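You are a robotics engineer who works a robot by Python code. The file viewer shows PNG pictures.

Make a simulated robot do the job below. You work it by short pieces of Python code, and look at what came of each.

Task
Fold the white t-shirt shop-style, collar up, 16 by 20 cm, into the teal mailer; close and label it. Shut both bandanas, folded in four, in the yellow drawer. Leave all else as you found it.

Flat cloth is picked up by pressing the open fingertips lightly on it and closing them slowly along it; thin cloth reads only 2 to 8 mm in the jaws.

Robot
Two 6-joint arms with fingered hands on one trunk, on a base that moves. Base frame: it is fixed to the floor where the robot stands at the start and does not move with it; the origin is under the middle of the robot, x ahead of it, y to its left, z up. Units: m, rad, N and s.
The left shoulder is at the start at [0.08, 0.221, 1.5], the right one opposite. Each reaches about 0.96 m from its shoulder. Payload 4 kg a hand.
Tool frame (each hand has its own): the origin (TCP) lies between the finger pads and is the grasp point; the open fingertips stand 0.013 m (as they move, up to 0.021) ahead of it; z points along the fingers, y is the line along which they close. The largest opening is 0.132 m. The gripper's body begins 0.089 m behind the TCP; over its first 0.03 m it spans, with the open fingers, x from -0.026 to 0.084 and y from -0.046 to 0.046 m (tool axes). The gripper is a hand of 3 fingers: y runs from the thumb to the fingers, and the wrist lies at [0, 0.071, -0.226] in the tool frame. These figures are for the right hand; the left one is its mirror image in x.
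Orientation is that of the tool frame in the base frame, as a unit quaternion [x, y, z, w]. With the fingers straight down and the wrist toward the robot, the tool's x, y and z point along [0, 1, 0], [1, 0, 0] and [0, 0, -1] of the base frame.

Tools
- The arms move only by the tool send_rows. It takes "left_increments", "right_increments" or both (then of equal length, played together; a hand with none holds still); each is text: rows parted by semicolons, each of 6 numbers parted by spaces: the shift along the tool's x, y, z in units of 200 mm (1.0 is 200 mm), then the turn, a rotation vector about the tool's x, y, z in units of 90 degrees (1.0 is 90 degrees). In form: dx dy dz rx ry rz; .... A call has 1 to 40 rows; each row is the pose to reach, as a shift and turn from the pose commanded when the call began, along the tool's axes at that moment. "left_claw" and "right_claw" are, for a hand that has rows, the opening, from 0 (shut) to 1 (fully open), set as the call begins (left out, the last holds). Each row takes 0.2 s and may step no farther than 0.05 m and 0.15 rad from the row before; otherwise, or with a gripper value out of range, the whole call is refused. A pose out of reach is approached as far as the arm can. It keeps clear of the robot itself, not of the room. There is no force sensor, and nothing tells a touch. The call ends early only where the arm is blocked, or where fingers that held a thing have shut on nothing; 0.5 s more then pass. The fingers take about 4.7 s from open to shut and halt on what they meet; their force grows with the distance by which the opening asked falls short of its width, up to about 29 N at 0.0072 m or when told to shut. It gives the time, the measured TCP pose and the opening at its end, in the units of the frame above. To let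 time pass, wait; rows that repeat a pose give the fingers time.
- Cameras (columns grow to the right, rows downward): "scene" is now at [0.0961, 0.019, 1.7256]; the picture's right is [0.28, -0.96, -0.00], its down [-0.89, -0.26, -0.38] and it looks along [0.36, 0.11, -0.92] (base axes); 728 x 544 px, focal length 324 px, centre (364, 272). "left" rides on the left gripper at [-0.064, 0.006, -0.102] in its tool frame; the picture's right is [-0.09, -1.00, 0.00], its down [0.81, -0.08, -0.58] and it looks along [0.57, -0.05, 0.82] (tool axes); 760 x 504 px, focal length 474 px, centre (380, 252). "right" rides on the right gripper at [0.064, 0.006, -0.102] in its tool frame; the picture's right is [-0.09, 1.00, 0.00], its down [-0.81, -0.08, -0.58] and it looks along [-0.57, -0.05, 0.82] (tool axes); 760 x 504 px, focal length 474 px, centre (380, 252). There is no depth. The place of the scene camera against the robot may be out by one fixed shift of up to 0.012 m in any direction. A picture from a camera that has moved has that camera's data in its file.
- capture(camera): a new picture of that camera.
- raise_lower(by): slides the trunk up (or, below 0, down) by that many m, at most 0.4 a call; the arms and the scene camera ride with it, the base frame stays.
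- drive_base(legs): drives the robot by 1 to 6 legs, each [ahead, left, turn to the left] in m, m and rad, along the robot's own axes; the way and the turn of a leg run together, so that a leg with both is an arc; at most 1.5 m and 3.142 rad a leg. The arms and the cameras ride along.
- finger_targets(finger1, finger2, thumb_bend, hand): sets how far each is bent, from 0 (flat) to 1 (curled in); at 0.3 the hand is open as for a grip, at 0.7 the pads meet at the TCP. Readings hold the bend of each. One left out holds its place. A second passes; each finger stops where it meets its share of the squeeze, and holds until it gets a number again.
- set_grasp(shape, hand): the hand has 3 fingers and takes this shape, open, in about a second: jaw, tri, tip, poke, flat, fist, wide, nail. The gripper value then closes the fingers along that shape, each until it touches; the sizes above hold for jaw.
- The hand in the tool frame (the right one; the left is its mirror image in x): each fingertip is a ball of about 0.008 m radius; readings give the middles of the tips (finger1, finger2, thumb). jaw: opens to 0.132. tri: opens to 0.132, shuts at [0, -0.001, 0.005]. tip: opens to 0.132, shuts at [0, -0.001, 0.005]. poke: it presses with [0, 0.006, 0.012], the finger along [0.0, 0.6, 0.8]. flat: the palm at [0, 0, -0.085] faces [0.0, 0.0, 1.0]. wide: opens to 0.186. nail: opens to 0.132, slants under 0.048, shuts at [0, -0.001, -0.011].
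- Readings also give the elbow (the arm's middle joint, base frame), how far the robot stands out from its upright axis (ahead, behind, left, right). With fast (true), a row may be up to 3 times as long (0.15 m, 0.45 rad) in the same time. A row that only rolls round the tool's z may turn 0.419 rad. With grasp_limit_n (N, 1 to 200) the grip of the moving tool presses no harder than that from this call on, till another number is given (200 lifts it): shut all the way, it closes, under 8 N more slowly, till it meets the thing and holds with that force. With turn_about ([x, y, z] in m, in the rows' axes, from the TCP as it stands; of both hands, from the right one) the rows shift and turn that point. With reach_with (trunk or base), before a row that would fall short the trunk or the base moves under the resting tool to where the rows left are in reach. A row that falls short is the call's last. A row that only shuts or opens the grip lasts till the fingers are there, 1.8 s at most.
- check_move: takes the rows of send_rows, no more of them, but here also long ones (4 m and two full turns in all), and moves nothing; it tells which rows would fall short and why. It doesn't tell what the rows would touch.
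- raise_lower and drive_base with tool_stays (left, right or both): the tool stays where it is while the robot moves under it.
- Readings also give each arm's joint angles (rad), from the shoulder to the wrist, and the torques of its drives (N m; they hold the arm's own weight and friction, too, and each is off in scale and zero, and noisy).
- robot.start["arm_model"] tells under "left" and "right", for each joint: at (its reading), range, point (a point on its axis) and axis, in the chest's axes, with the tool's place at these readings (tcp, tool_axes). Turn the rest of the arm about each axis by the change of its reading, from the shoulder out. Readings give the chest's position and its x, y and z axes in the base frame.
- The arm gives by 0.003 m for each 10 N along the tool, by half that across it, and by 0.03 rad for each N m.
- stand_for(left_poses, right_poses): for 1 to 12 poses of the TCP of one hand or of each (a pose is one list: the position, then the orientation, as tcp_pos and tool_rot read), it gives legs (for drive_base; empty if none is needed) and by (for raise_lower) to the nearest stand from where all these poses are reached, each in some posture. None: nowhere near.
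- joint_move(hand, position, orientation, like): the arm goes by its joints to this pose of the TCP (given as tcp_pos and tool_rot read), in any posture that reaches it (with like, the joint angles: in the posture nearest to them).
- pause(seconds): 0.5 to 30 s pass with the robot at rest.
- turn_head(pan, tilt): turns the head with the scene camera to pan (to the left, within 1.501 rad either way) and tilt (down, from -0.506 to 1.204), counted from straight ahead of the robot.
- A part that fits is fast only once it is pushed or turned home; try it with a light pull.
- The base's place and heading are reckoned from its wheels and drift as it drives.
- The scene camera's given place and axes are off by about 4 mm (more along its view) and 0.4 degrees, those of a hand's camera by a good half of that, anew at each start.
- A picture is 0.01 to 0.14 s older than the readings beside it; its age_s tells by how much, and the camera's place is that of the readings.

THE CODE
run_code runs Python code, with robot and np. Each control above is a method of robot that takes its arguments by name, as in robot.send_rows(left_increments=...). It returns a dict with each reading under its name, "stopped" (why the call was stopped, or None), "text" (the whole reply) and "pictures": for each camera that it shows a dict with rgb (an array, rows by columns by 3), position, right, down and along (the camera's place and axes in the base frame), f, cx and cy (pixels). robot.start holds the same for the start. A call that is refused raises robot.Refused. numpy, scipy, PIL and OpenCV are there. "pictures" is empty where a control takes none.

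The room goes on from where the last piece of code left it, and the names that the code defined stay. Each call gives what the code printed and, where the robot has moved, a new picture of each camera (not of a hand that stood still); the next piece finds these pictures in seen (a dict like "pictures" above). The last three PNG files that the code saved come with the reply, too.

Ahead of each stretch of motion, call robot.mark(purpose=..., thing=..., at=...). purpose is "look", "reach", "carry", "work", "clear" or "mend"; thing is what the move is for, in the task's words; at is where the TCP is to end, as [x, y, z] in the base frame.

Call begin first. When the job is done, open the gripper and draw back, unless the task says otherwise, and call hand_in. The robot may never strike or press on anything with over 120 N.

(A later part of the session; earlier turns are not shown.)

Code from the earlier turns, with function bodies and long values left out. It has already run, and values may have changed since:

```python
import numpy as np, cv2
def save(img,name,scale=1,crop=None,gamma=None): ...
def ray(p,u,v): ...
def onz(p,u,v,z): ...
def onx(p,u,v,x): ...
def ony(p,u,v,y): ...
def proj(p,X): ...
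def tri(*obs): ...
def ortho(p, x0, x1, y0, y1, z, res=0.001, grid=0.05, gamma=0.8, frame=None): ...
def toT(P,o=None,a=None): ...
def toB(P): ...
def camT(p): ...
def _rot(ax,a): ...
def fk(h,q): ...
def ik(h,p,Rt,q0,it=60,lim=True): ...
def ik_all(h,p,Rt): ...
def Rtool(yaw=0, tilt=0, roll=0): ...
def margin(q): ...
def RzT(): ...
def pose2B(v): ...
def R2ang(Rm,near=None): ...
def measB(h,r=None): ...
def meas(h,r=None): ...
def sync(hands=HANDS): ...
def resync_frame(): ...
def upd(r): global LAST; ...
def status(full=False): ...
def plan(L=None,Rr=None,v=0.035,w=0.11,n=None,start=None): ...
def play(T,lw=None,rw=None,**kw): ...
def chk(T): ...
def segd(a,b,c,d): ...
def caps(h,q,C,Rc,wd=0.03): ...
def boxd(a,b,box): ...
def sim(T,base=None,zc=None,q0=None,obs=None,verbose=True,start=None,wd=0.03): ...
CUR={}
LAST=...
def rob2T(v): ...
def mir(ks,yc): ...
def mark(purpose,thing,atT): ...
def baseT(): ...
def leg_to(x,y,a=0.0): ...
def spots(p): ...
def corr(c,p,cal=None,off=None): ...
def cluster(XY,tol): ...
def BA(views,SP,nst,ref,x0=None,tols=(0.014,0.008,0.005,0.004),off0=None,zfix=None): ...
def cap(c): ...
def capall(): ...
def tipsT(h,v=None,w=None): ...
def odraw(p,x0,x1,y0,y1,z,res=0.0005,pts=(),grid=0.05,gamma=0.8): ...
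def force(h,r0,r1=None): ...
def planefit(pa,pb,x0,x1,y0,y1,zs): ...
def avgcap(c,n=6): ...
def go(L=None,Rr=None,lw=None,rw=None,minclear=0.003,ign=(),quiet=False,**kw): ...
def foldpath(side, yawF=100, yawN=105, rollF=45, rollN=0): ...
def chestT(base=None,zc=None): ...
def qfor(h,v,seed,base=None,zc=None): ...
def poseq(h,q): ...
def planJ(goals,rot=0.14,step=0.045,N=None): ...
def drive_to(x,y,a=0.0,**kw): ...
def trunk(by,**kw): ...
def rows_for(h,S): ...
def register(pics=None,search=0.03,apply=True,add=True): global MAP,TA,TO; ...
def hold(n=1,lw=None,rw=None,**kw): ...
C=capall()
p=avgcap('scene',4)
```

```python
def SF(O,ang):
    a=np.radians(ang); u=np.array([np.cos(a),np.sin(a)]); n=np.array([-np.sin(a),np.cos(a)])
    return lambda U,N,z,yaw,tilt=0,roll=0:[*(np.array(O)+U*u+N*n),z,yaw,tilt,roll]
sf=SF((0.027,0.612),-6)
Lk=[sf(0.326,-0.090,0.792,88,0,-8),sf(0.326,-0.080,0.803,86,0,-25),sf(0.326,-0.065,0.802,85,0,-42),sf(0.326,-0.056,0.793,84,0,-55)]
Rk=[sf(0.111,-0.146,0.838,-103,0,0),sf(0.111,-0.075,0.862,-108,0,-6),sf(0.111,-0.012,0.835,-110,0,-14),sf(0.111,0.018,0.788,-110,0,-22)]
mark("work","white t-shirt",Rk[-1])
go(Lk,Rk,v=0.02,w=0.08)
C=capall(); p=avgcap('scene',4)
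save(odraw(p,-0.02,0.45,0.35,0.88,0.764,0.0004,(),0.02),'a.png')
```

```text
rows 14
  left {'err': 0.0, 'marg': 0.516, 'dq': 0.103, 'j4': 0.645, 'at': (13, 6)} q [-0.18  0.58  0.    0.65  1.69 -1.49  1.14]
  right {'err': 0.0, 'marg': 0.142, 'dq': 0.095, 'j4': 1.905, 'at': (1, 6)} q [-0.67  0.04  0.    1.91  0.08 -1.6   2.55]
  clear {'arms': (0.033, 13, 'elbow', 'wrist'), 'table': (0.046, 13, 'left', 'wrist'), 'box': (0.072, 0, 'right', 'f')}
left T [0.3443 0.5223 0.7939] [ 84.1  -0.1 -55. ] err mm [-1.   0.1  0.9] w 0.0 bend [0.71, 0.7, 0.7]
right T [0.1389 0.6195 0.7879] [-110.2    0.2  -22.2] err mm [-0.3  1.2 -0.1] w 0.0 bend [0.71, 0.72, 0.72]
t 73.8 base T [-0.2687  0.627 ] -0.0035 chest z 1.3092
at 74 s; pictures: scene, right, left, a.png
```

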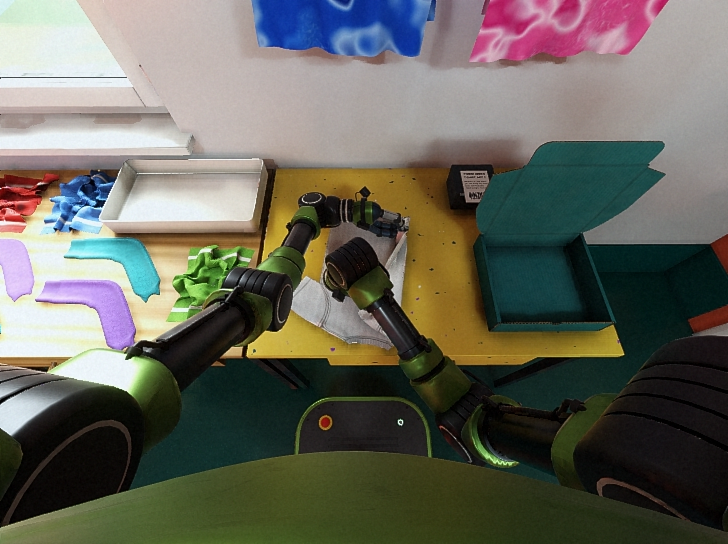

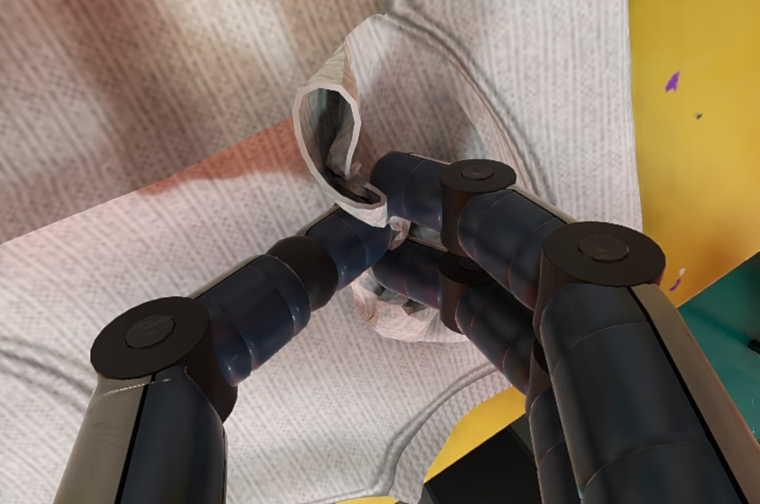

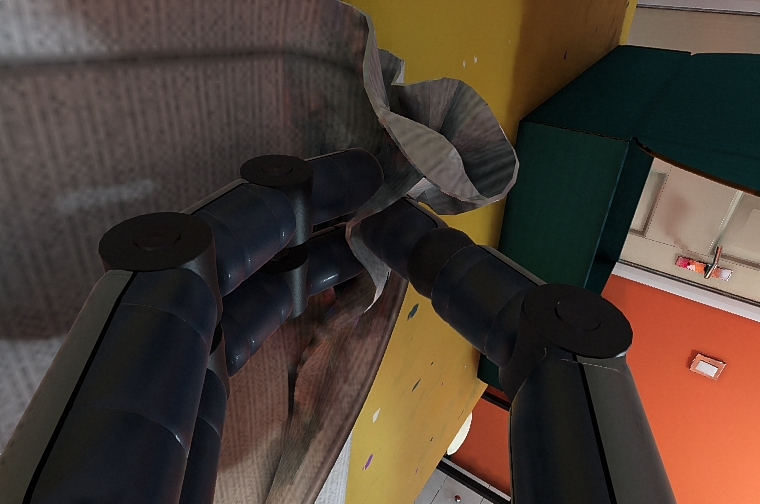

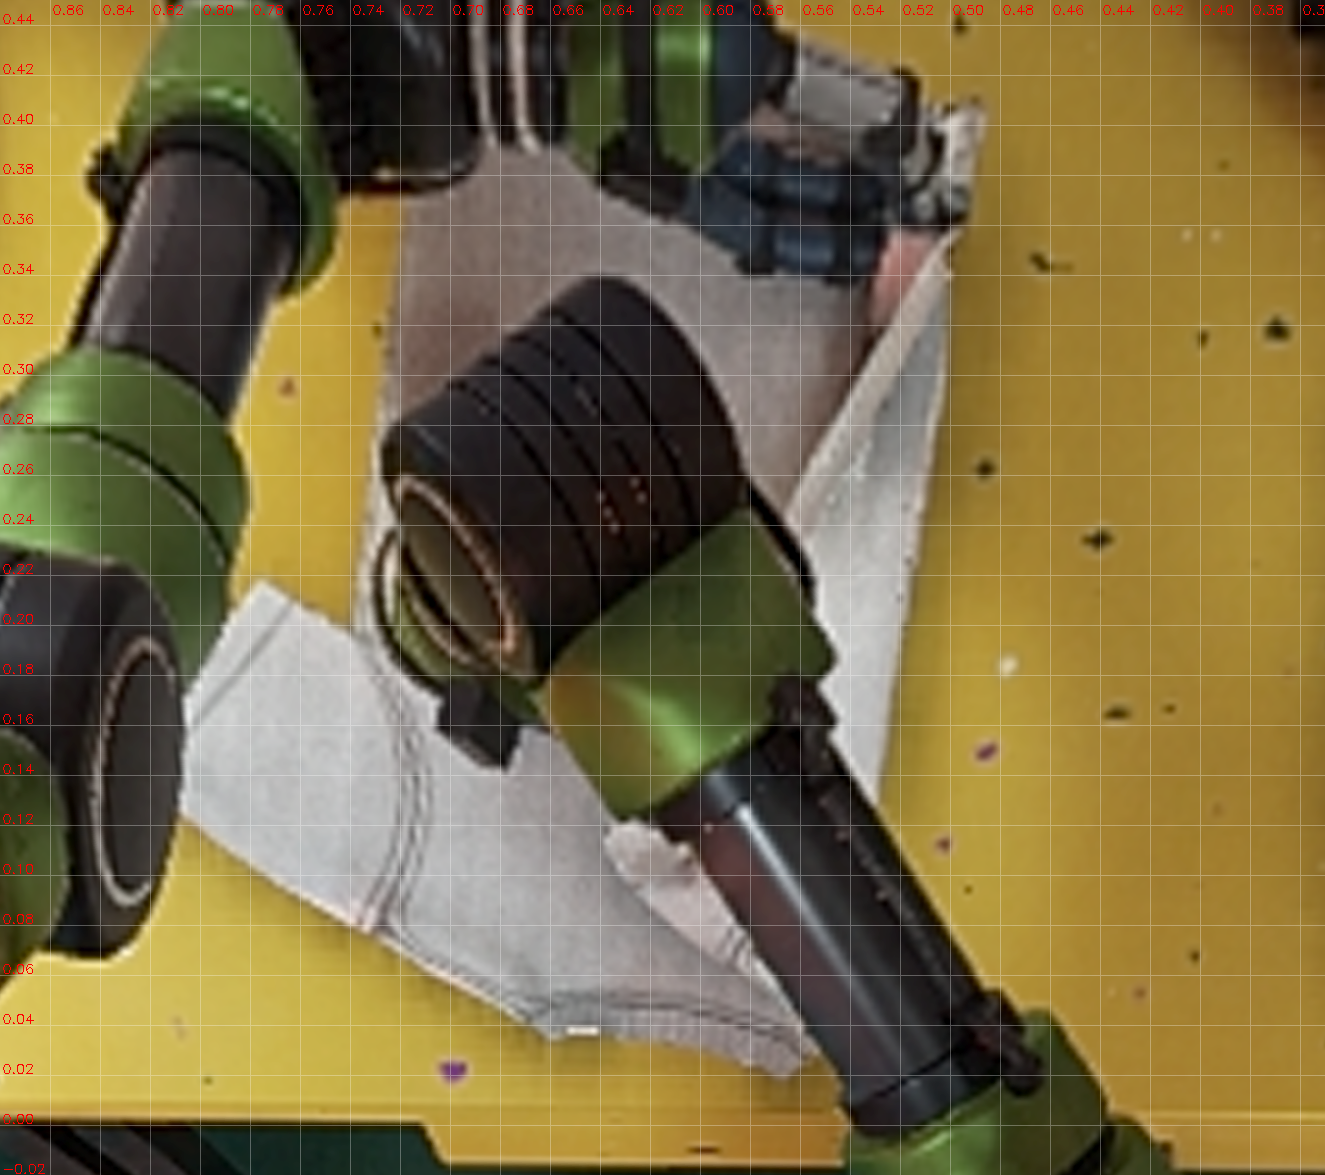

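```python
sf=SF((0.029,0.611),-7)
c=CUR['left']
mark("clear","white t-shirt",[0.36,0.62,0.85])
go([c+np.array([0,0.003,0.002,0,0,0])],None,lw=0.028,n=[4],quiet=True)
C=capall(); save(C['left']['rgb'],'b.png',1,None,0.6)
go([c+np.array([0.003,0.035,0.008,0,0,0]),c+np.array([0.012,0.085,0.05,0,0,15])],None,v=[0.012,0.025],quiet=True)
C=capall(); p=avgcap('scene',4)
save(odraw(p,-0.02,0.45,0.35,0.88,0.764,0.0004,(),0.02),'a.png')
```

```text
left T [0.3446 0.5252 0.7961] [ 84.1  -0.1 -54.8] err mm [-0.8  0.   1.1] w 0.0288 bend [0.61, 0.61, 0.61]
right T [0.1389 0.6195 0.7878] [-110.2    0.2  -22.2] err mm [-0.3  1.2 -0.2] w 0.0 bend [0.71, 0.72, 0.72]
t 75.6 base T [-0.2687  0.627 ] -0.0035 chest z 1.3092
left T [0.3568 0.6083 0.8435] [ 84.    0.1 -40.1] err mm [-0.6  1.1  0.5] w 0.0288 bend [0.61, 0.61, 0.61]
right T [0.139  0.6197 0.7878] [-110.2    0.2  -22.2] err mm [-0.3  1.4 -0.2] w 0.0 bend [0.71, 0.72, 0.72]
t 77.6 base T [-0.2687  0.627 ] -0.0035 chest z 1.3092
at 78 s; pictures: scene, left, b.png, a.png
```

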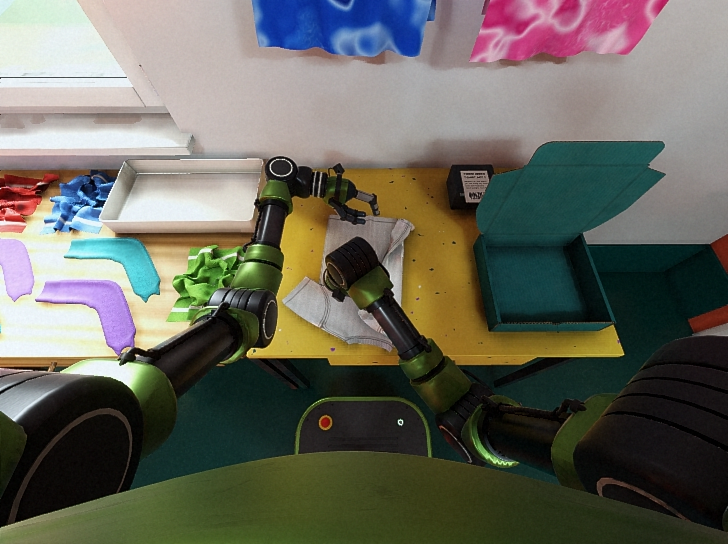

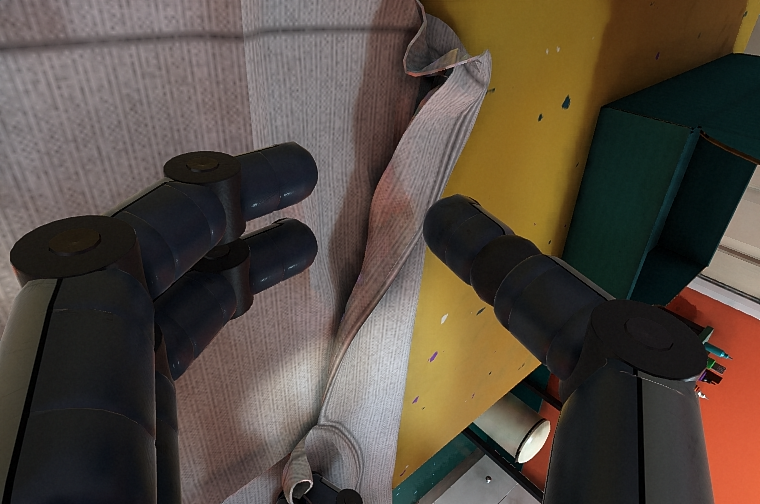

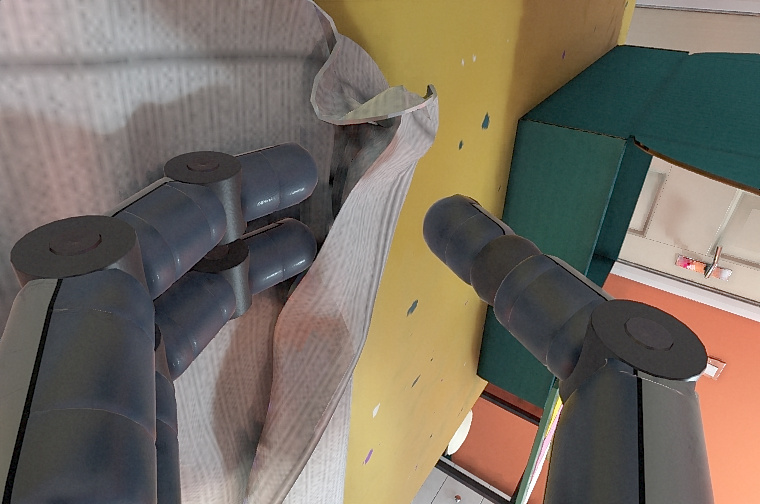

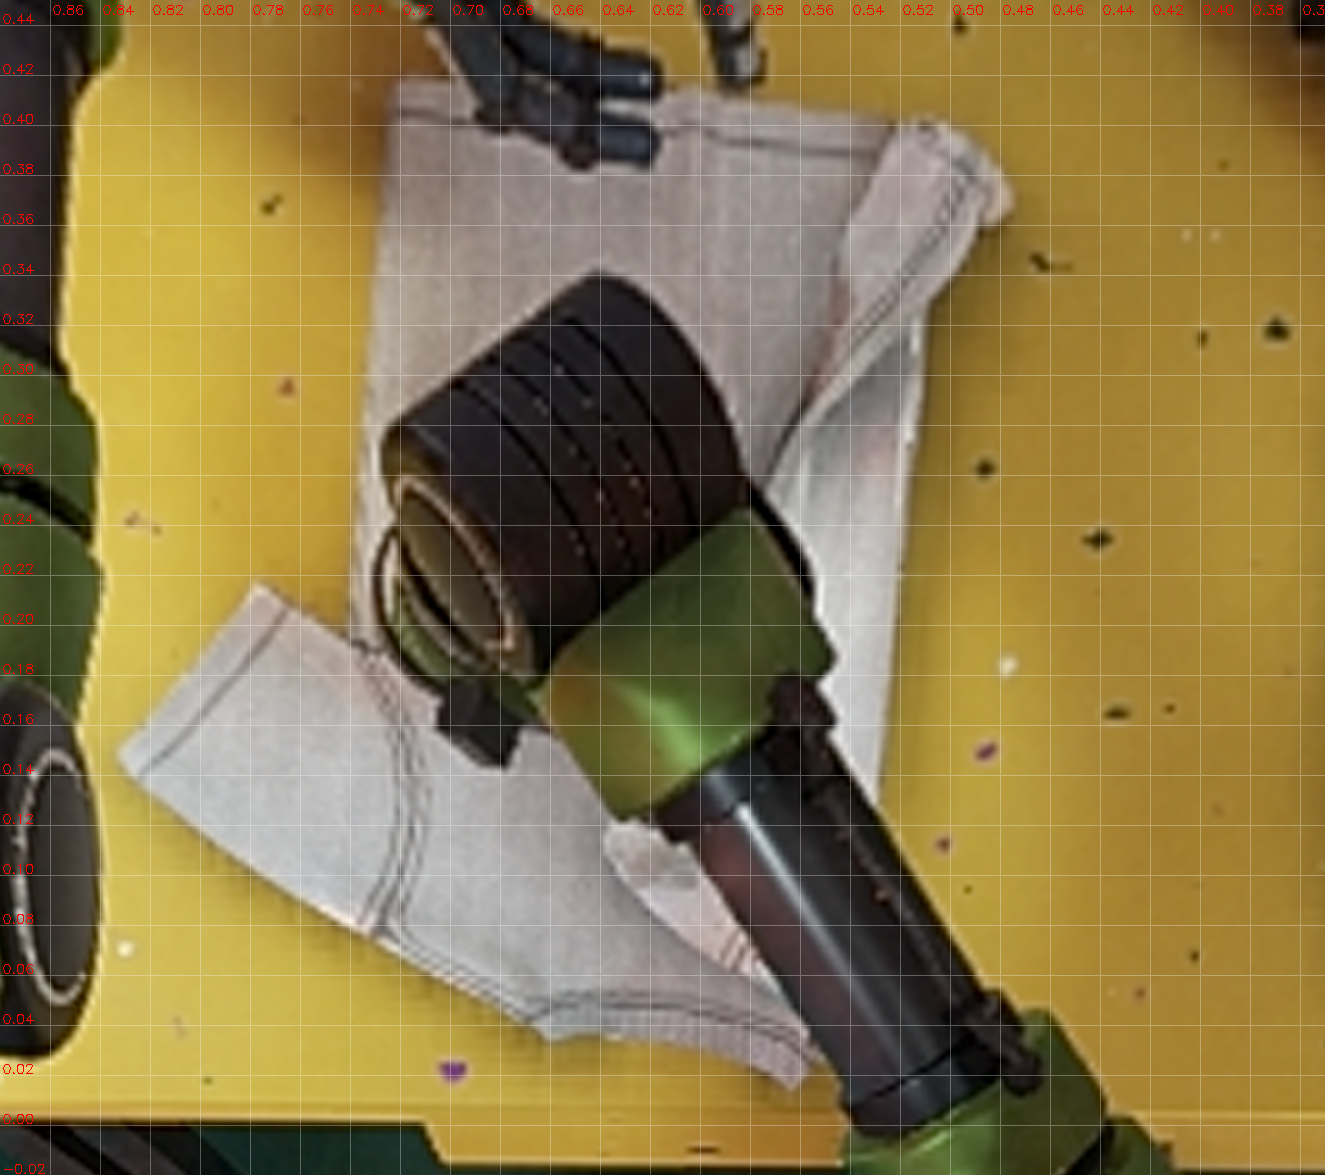

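```python
save(avgcap('left',3)['rgb'],'a.png',3,(260,0,560,400),0.7)
save(p['rgb'],'b.png',12,(360,200,440,290),1.0)
l=C['left']
def epi(pa,u,v,pb,zs=(0.76,0.77,0.78,0.79,0.80,0.81)):
    for z in zs:
        X=onz(pa,u,v,z); print(z,X[:2],proj(pb,X))
epi(l,490,55,p); epi(l,405,68,p); epi(l,372,200,p)
```

```text
0.76 [0.3634 0.4578] [420.3064 229.8983]
0.77 [0.367  0.4708] [416.1734 226.8834]
0.78 [0.3707 0.4839] [411.9745 223.8205]
0.79 [0.3743 0.4969] [407.7081 220.7083]
0.8 [0.3779 0.5099] [403.3726 217.5457]
0.81 [0.3816 0.523 ] [398.9662 214.3314]
0.76 [0.3671 0.5193] [398.8797 228.9966]
0.77 [0.3705 0.5286] [395.8854 226.0336]
0.78 [0.3739 0.5379] [392.8429 223.0229]
0.79 [0.3773 0.5473] [389.751  219.9633]
0.8 [0.3808 0.5566] [386.6085 216.8536]
0.81 [0.3842 0.5659] [383.4141 213.6926]
0.76 [0.3061 0.5404] [392.6049 247.191 ]
0.77 [0.3132 0.5485] [389.8653 243.1522]
0.78 [0.3203 0.5565] [387.0905 239.0617]
0.79 [0.3274 0.5646] [384.2801 234.9185]
0.8 [0.3345 0.5726] [381.4332 230.7216]
0.81 [0.3415 0.5807] [378.5492 226.47  ]
at 78 s; pictures: a.png, b.png
```

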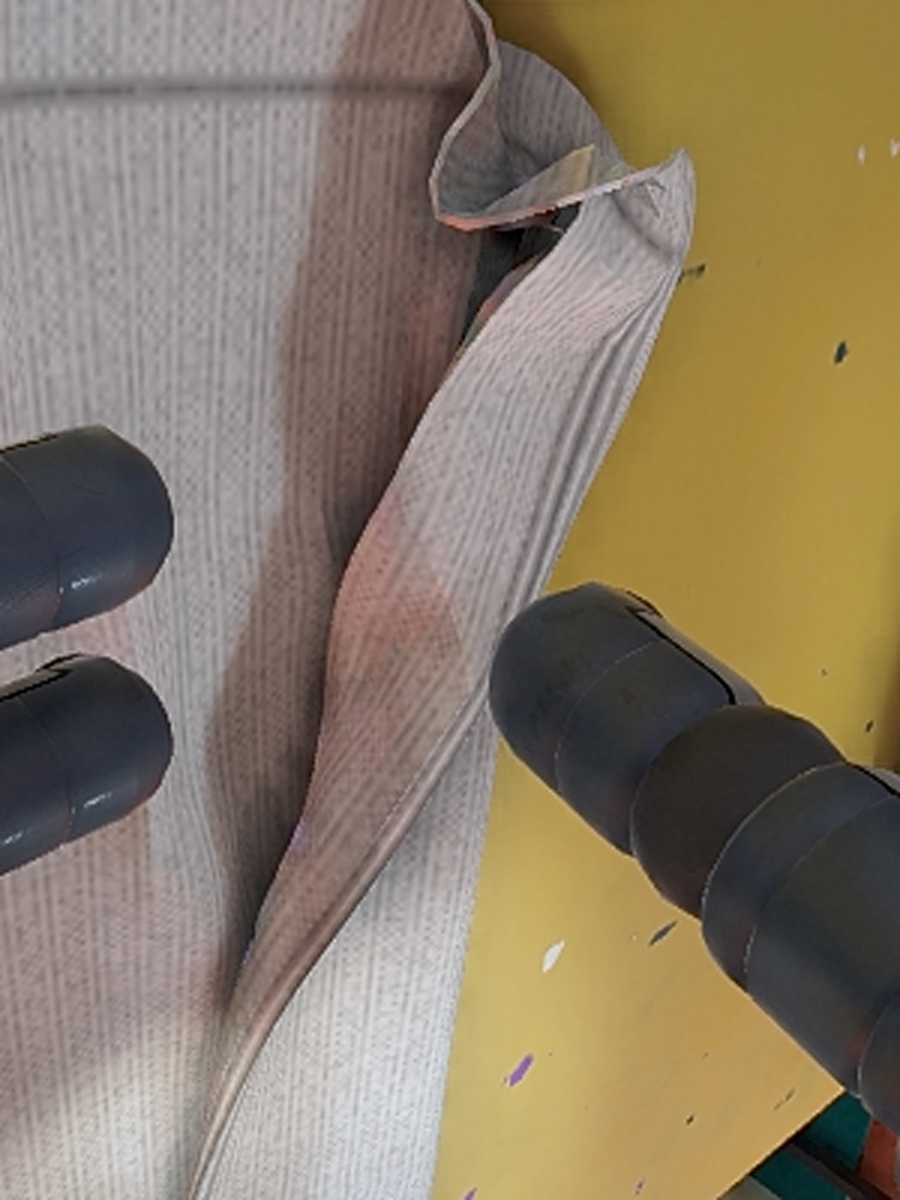

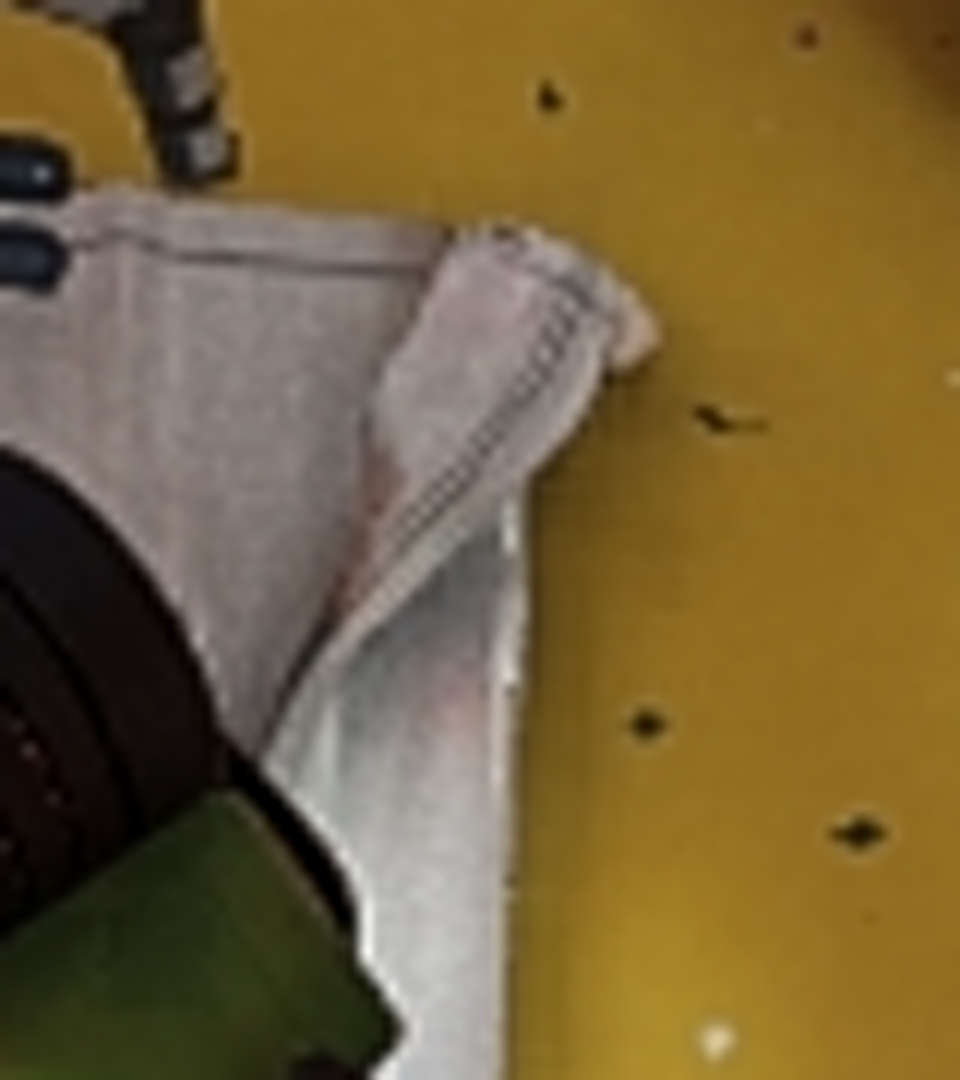

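```python
rc=C['right']
def toS(X,O,ang):
    a=np.radians(ang); d=np.array(X[:2])-O; return np.array([d@[np.cos(a),np.sin(a)],d@[-np.sin(a),np.cos(a)]]).round(3)
O=np.array([0.030,0.612]); an=-5.5
for n_,X in dict(f1=onz(rc,630,5,0.768),f2=onz(rc,642,230,0.768),peakL=onz(rc,420,500,0.765),s1=onz(p,404,270,0.77),Lpit=[0.195,0.741],Lhem=[0.418,0.723],Lpk=[0.034,0.662],Rpk=[0.015,0.563],fo1=[0.135,0.529],fo2=[0.295,0.512]).items(): print(n_,np.round(X,3),toS(X,O,an))
```

```text
f1 [0.149 0.52  0.768] [ 0.127 -0.08 ]
f2 [0.07  0.53  0.768] [ 0.047 -0.078]
peakL [0.006 0.659 0.765] [-0.028  0.044]
s1 [0.229 0.515 0.77 ] [ 0.207 -0.078]
Lpit [0.195 0.741] [0.152 0.144]
Lhem [0.418 0.723] [0.376 0.148]
Lpk [0.034 0.662] [-0.001  0.05 ]
Rpk [0.015 0.563] [-0.01 -0.05]
fo1 [0.135 0.529] [ 0.112 -0.073]
fo2 [0.295 0.512] [ 0.273 -0.074]
at 78 s; pictures: none, as the robot has not moved
```

```python
mark("clear","white t-shirt",[0.15,0.62,0.83])
c=CUR['right'].copy()
go(None,[c+np.array([0,0.002,0.001,0,0,0])],rw=0.028,n=[4],quiet=True)
cl=CUR['left'].copy()
mark("reach","white t-shirt",[0.345,0.455,0.80])
go([[0.33,0.66,0.86,88,0,-30],[0.24,0.76,0.86,98,0,-10],[0.152,0.80,0.835,100,0,0]],
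   [c+np.array([0,0.012,0.04,0,0,6]),[0.24,0.52,0.85,-100,0,10],[0.345,0.455,0.815,-96,0,22]],v=[0.02,0.035,0.03],lw=0.034)
C=capall(); p=avgcap('scene',4)
save(odraw(p,-0.02,0.45,0.35,0.88,0.764,0.0004,(),0.02),'a.png')
```

```text
left T [0.3566 0.6078 0.8443] [ 83.9   0.1 -40.2] err mm [-0.8  0.5  1.3] w 0.0288 bend [0.61, 0.61, 0.61]
right T [0.1393 0.621  0.7886] [-110.2    0.2  -22.2] err mm [ 0.1  0.7 -0.4] w 0.0293 bend [0.62, 0.61, 0.61]
t 79.2 base T [-0.2687  0.627 ] -0.0035 chest z 1.3092
rows 13
  left {'err': 0.0, 'marg': 0.12, 'dq': 0.123, 'j4': 1.187, 'at': (11, 6)} q [ 0.07 -0.08  0.    2.15  0.74 -1.89  1.98]
  right {'err': 0.0, 'marg': 0.246, 'dq': 0.202, 'j4': 1.296, 'at': (9, 6)} q [ 0.18  0.43  0.    1.3   1.1  -1.74  1.7 ]
  clear {'arms': (0.078, 0, 'elbow', 'wrist'), 'lid': (-0.04, 10, 'right', 'fore'), 'box': (0.075, 12, 'right', 'f'), 'disp': (0.062, 12, 'right', 'cam')}
Traceback (most recent call last):
  File "code49", line 7, in <module>
    go([[0.33,0.66,0.86,88,0,-30],[0.24,0.76,0.86,98,0,-10],[0.152,0.80,0.835,100,0,0]],
    ~~^^^^^^^^^^^^^^^^^^^^^^^^^^^^^^^^^^^^^^^^^^^^^^^^^^^^^^^^^^^^^^^^^^^^^^^^^^^^^^^^^^
  File "code32", line 7, in go
    assert all(x[0]>minclear for k,x in m.items() if k not in ign),'too close'
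           ~~~^^^^^^^^^^^^^^^^^^^^^^^^^^^^^^^^^^^^^^^^^^^^^^^^^^^^
AssertionError: too close
at 79 s; pictures: scene, right
```

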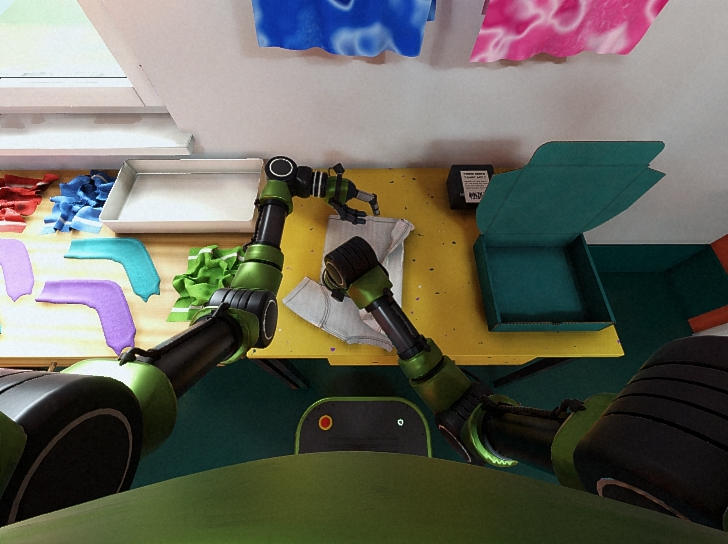

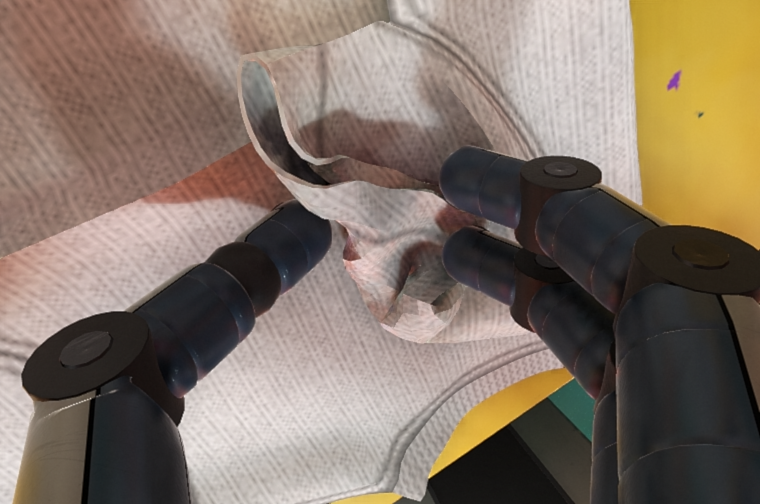

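```python
c=CUR['right'].copy()
mark("work","white t-shirt",[0.14,0.675,0.783])
go(None,[[0.14,0.64,0.785,-110,0,-10],[0.142,0.675,0.782,-110,0,-3]],v=0.012,quiet=True)
C=capall(); save(C['right']['rgb'],'b.png',1,None,0.8)
mark("reach","white t-shirt",[0.345,0.457,0.81])
go([[0.357,0.607,0.848,86,0,-36],[0.355,0.58,0.86,92,0,-25],[0.345,0.50,0.85,100,0,-5],[0.343,0.457,0.812,105,0,0]],
   [[0.14,0.675,0.83,-110,0,0],[0.11,0.55,0.86,-115,0,0],[0.09,0.46,0.86,-118,0,0],[0.085,0.44,0.86,-120,0,0]],v=[0.02,0.035,0.03,0.02])
C=capall(); p=avgcap('scene',4)
save(odraw(p,-0.02,0.45,0.35,0.88,0.764,0.0004,(),0.02),'a.png')
```

```text
left T [0.3566 0.6079 0.8443] [ 83.9   0.1 -40.2] err mm [-0.8  0.6  1.3] w 0.0288 bend [0.61, 0.61, 0.61]
right T [0.1421 0.6757 0.7821] [-110.1   -0.1   -3.2] err mm [0.1 0.7 0.1] w 0.0293 bend [0.62, 0.61, 0.61]
t 81.2 base T [-0.2687  0.627 ] -0.0035 chest z 1.3092
rows 14
  left {'err': 0.0, 'marg': 0.438, 'dq': 0.161, 'j4': 1.033, 'at': (0, 6)} q [-0.56  0.66  0.    1.03  0.49 -1.19  2.33]
  right {'err': 0.0, 'marg': 0.145, 'dq': 0.108, 'j4': 1.943, 'at': (13, 4)} q [ 0.11 -0.29  0.    2.42  0.64 -1.76  2.23]
  clear {'arms': (0.063, 2, 'fore', 'palm'), 'lid': (0.061, 13, 'left', 'palm')}
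left T [0.3423 0.4569 0.8135] [104.7   0.3   0.1] err mm [-0.7 -0.1  1.5] w 0.0288 bend [0.61, 0.61, 0.61]
right T [0.0849 0.4408 0.8601] [-120.1    0.2    0.2] err mm [-0.1  0.8  0.1] w 0.0293 bend [0.62, 0.61, 0.61]
t 84.5 base T [-0.2687  0.627 ] -0.0035 chest z 1.3092
at 85 s; pictures: scene, right, left, b.png, a.png
```

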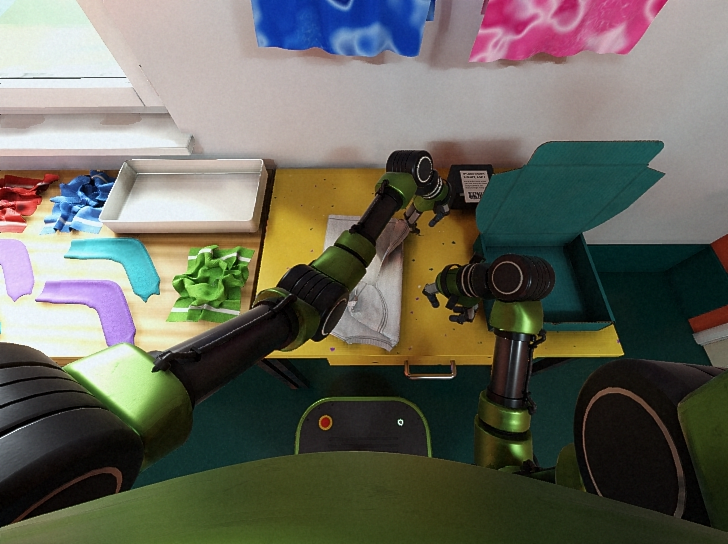

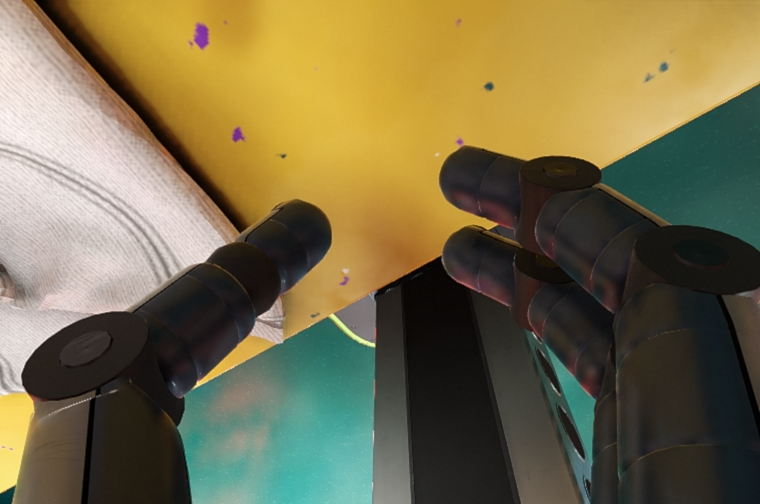

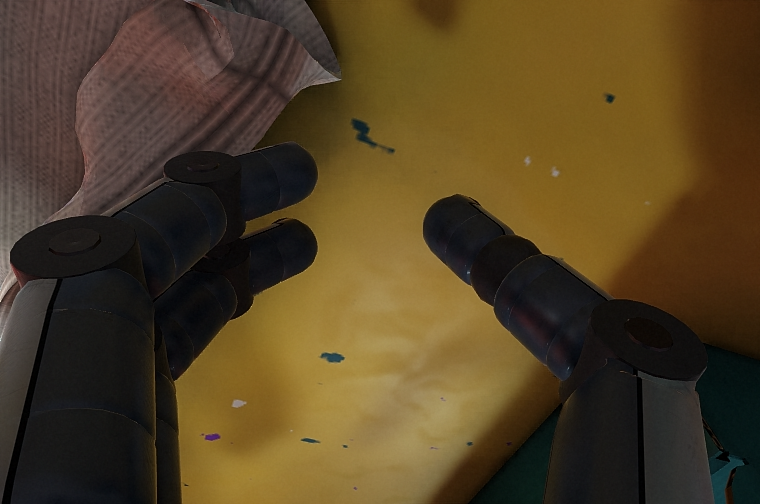

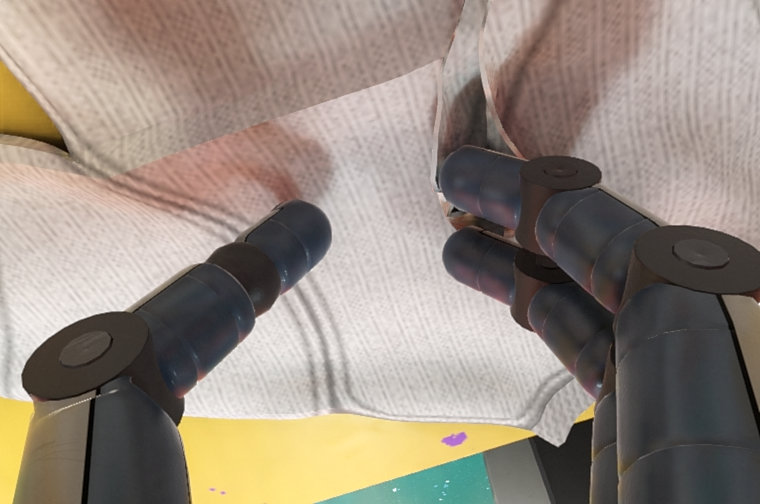

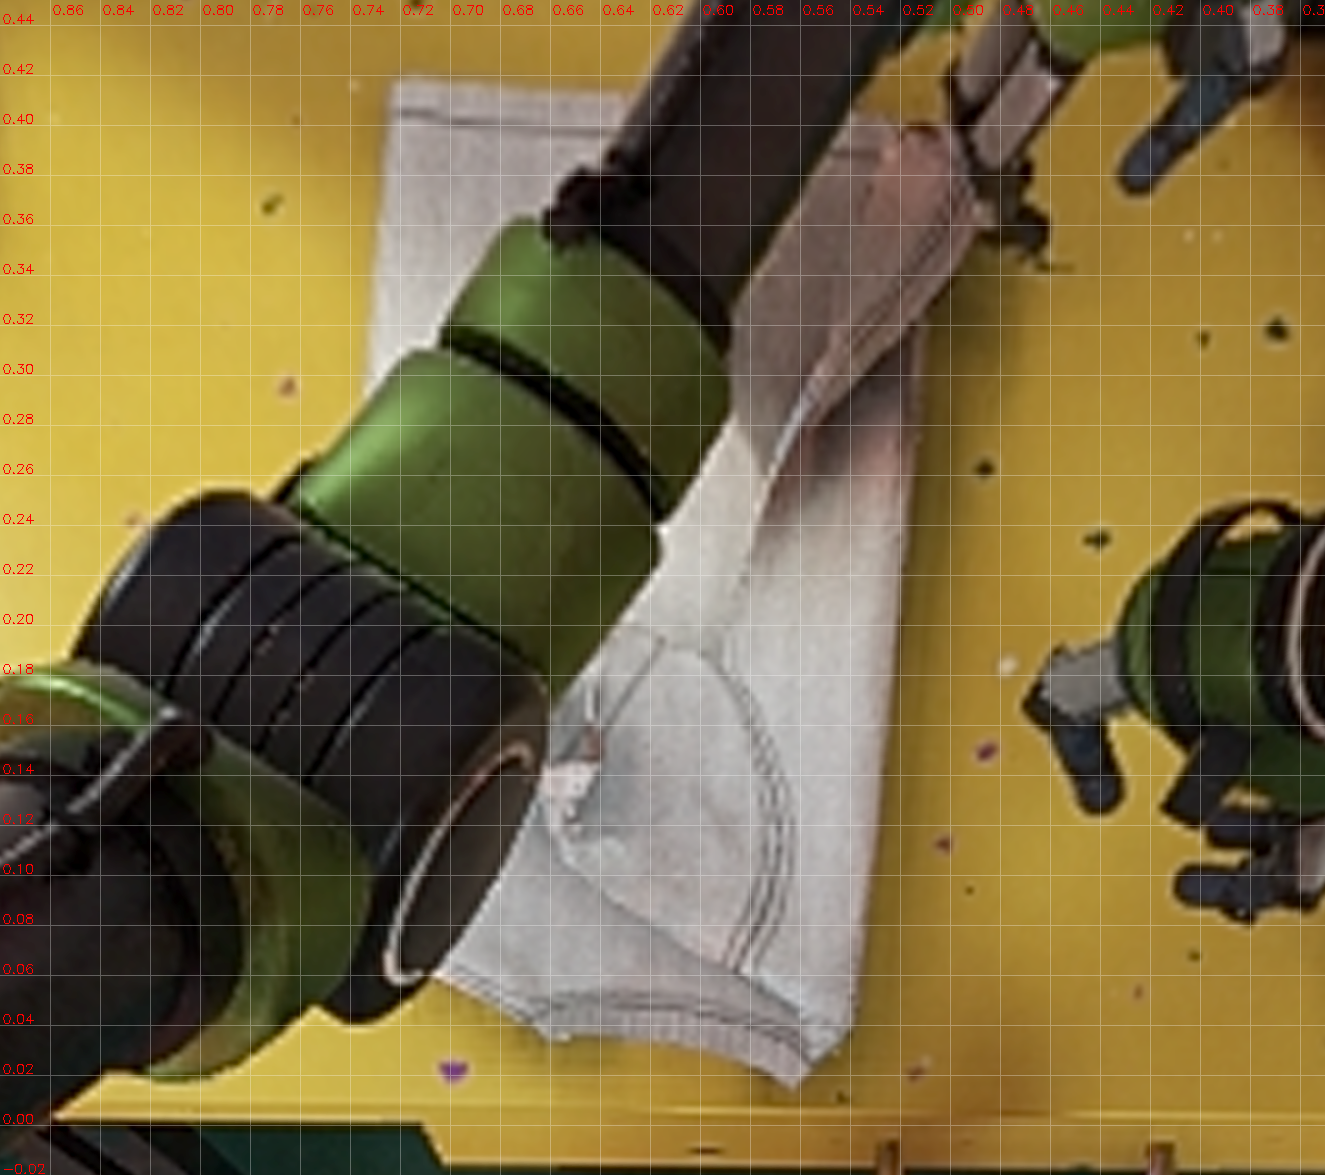

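```python
def tcp_for(tip_tool,P,yaw,tilt=0,roll=0):
    return np.r_[np.array(P,float)-Rtool(yaw,tilt,roll)@np.array(tip_tool),yaw,tilt,roll]
mark("mend","white t-shirt",[0.35,0.61,0.78])
upd(robot.finger_targets(finger1=0.3,finger2=0.3,hand='left')); print(LAST['left_fingertips'])
th=LAST['left_fingertips'][2]
ks=[tcp_for(th,P,100,0,r_) for P,r_ in(([0.352,0.455,0.785],3),([0.352,0.468,0.7715],5),([0.352,0.492,0.772],5),([0.352,0.506,0.789],5),([0.352,0.53,0.792],5))]
go(ks,None,v=[0.015,0.01,0.01,0.01,0.01])
C=capall(); save(C['left']['rgb'],'a.png',1.6,None,0.6)
```

```text
[[-0.0117, 0.0741, 0.0049], [0.0118, 0.0745, 0.0055], [-0.0003, -0.0233, 0.0041]]
rows 13
  left {'err': 0.0, 'marg': 0.638, 'dq': 0.058, 'j4': 0.93, 'at': (12, 6)} q [-0.43  0.56  0.    1.17  0.49 -1.37  2.17]
  clear {'lid': (0.063, 0, 'left', 'th'), 'box': (0.07, 0, 'right', 'f'), 'disp': (0.077, 0, 'left', 'th')}
left T [0.3468 0.5531 0.7986] [100.1   0.    4.9] err mm [-0.9  0.7  0.5] w 0.083 bend [0.3, 0.3, 0.61]
right T [0.085  0.4411 0.8602] [-120.1    0.3    0. ] err mm [-0.   1.1  0.2] w 0.0293 bend [0.62, 0.61, 0.61]
t 89.5 base T [-0.2687  0.627 ] -0.0035 chest z 1.3092
at 90 s; pictures: scene, left, a.png
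```

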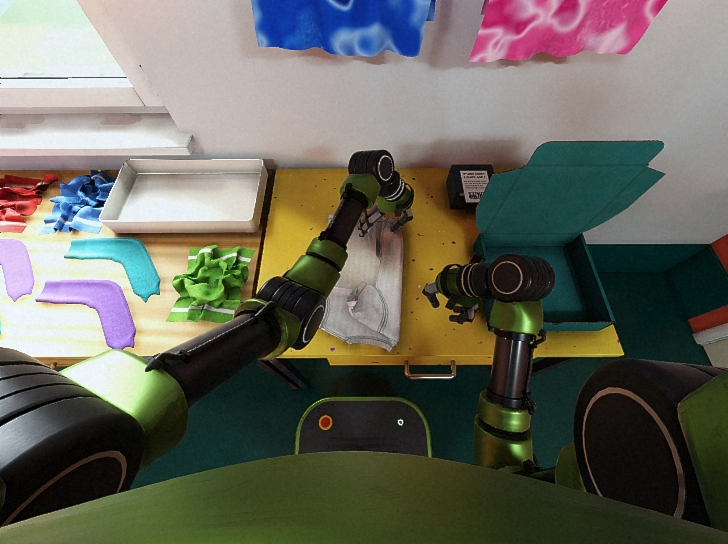

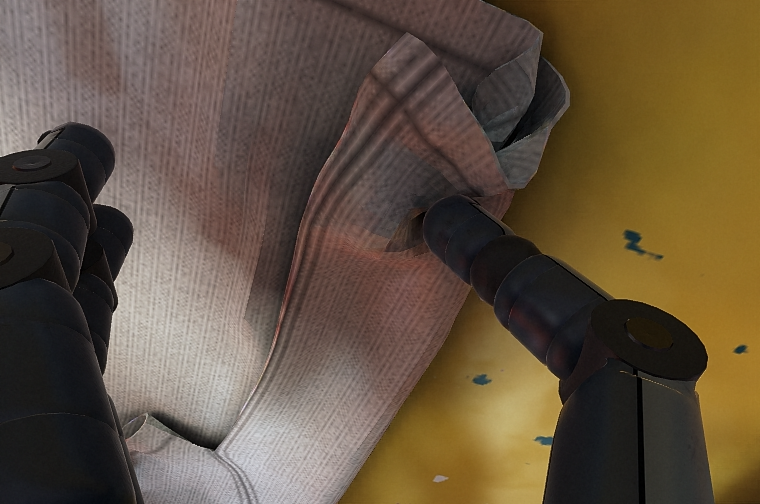

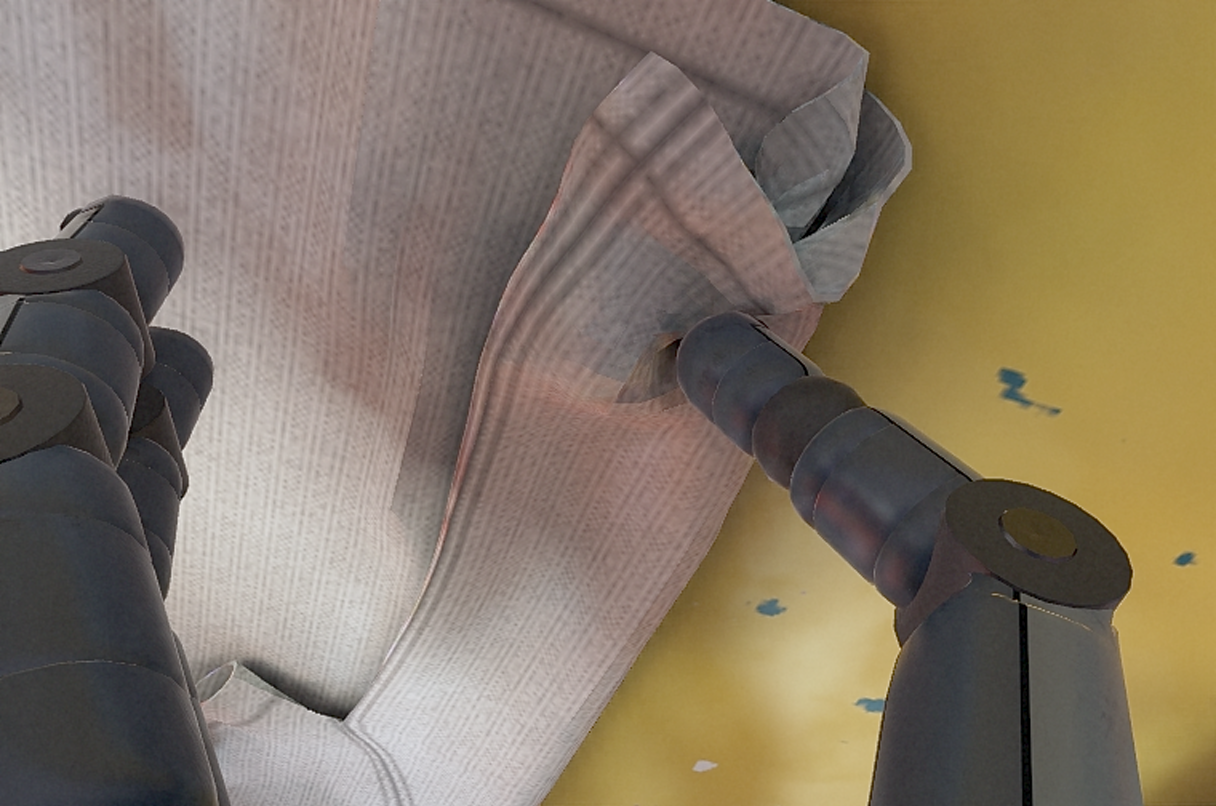

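```python
ks=[tcp_for(th,P,100,0,r_) for P,r_ in(([0.362,0.543,0.786],5),([0.369,0.556,0.774],5))]
go(ks,None,v=[0.01,0.008],quiet=True)
C=capall(); save(C['left']['rgb'],'b.png',1,None,0.6)
mark("reach","white t-shirt",[0.152,0.80,0.835])
go([CUR['left']+np.array([0,0.005,0.045,0,0,0]),[0.27,0.72,0.86,100,0,0],[0.152,0.80,0.835,100,0,0]],
   [[0.09,0.44,0.86,-119,0,0],[0.19,0.50,0.87,-112,0,0],[0.345,0.66,0.85,-104,0,0]],v=[0.02,0.035,0.035],lw=0.034,rw=0.034)
C=capall(); p=avgcap('scene',4)
save(odraw(p,-0.02,0.45,0.35,0.88,0.764,0.0004,(),0.02),'a.png')
```

```text
left T [0.3643 0.5784 0.7812] [100.    0.    4.9] err mm [-0.4 -0.1  1.1] w 0.083 bend [0.3, 0.3, 0.61]
right T [0.0849 0.441  0.8602] [-120.1    0.3    0. ] err mm [-0.1  1.   0.2] w 0.0293 bend [0.62, 0.61, 0.61]
t 91.5 base T [-0.2687  0.627 ] -0.0035 chest z 1.3092
rows 15
  left {'err': 0.0, 'marg': 0.121, 'dq': 0.155, 'j4': 1.129, 'at': (14, 6)} q [ 0.07 -0.08  0.    2.15  0.74 -1.89  1.98]
  right {'err': 0.0, 'marg': 0.148, 'dq': 0.125, 'j4': 1.411, 'at': (0, 4)} q [-0.35  0.5   0.    1.41  0.57 -1.49  2.24]
  clear {}
left T [0.151  0.8009 0.8349] [100.1   0.2   0. ] err mm [-1.   0.9 -0.1] w 0.0336 bend [0.6, 0.6, 0.6]
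right T [0.3449 0.6598 0.8509] [-104.2    0.2   -0.2] err mm [-0.1 -0.2  0.9] w 0.035 bend [0.6, 0.6, 0.59]
t 95.9 base T [-0.2687  0.627 ] -0.0035 chest z 1.3092
at 96 s; pictures: scene, right, left, b.png, a.png
```

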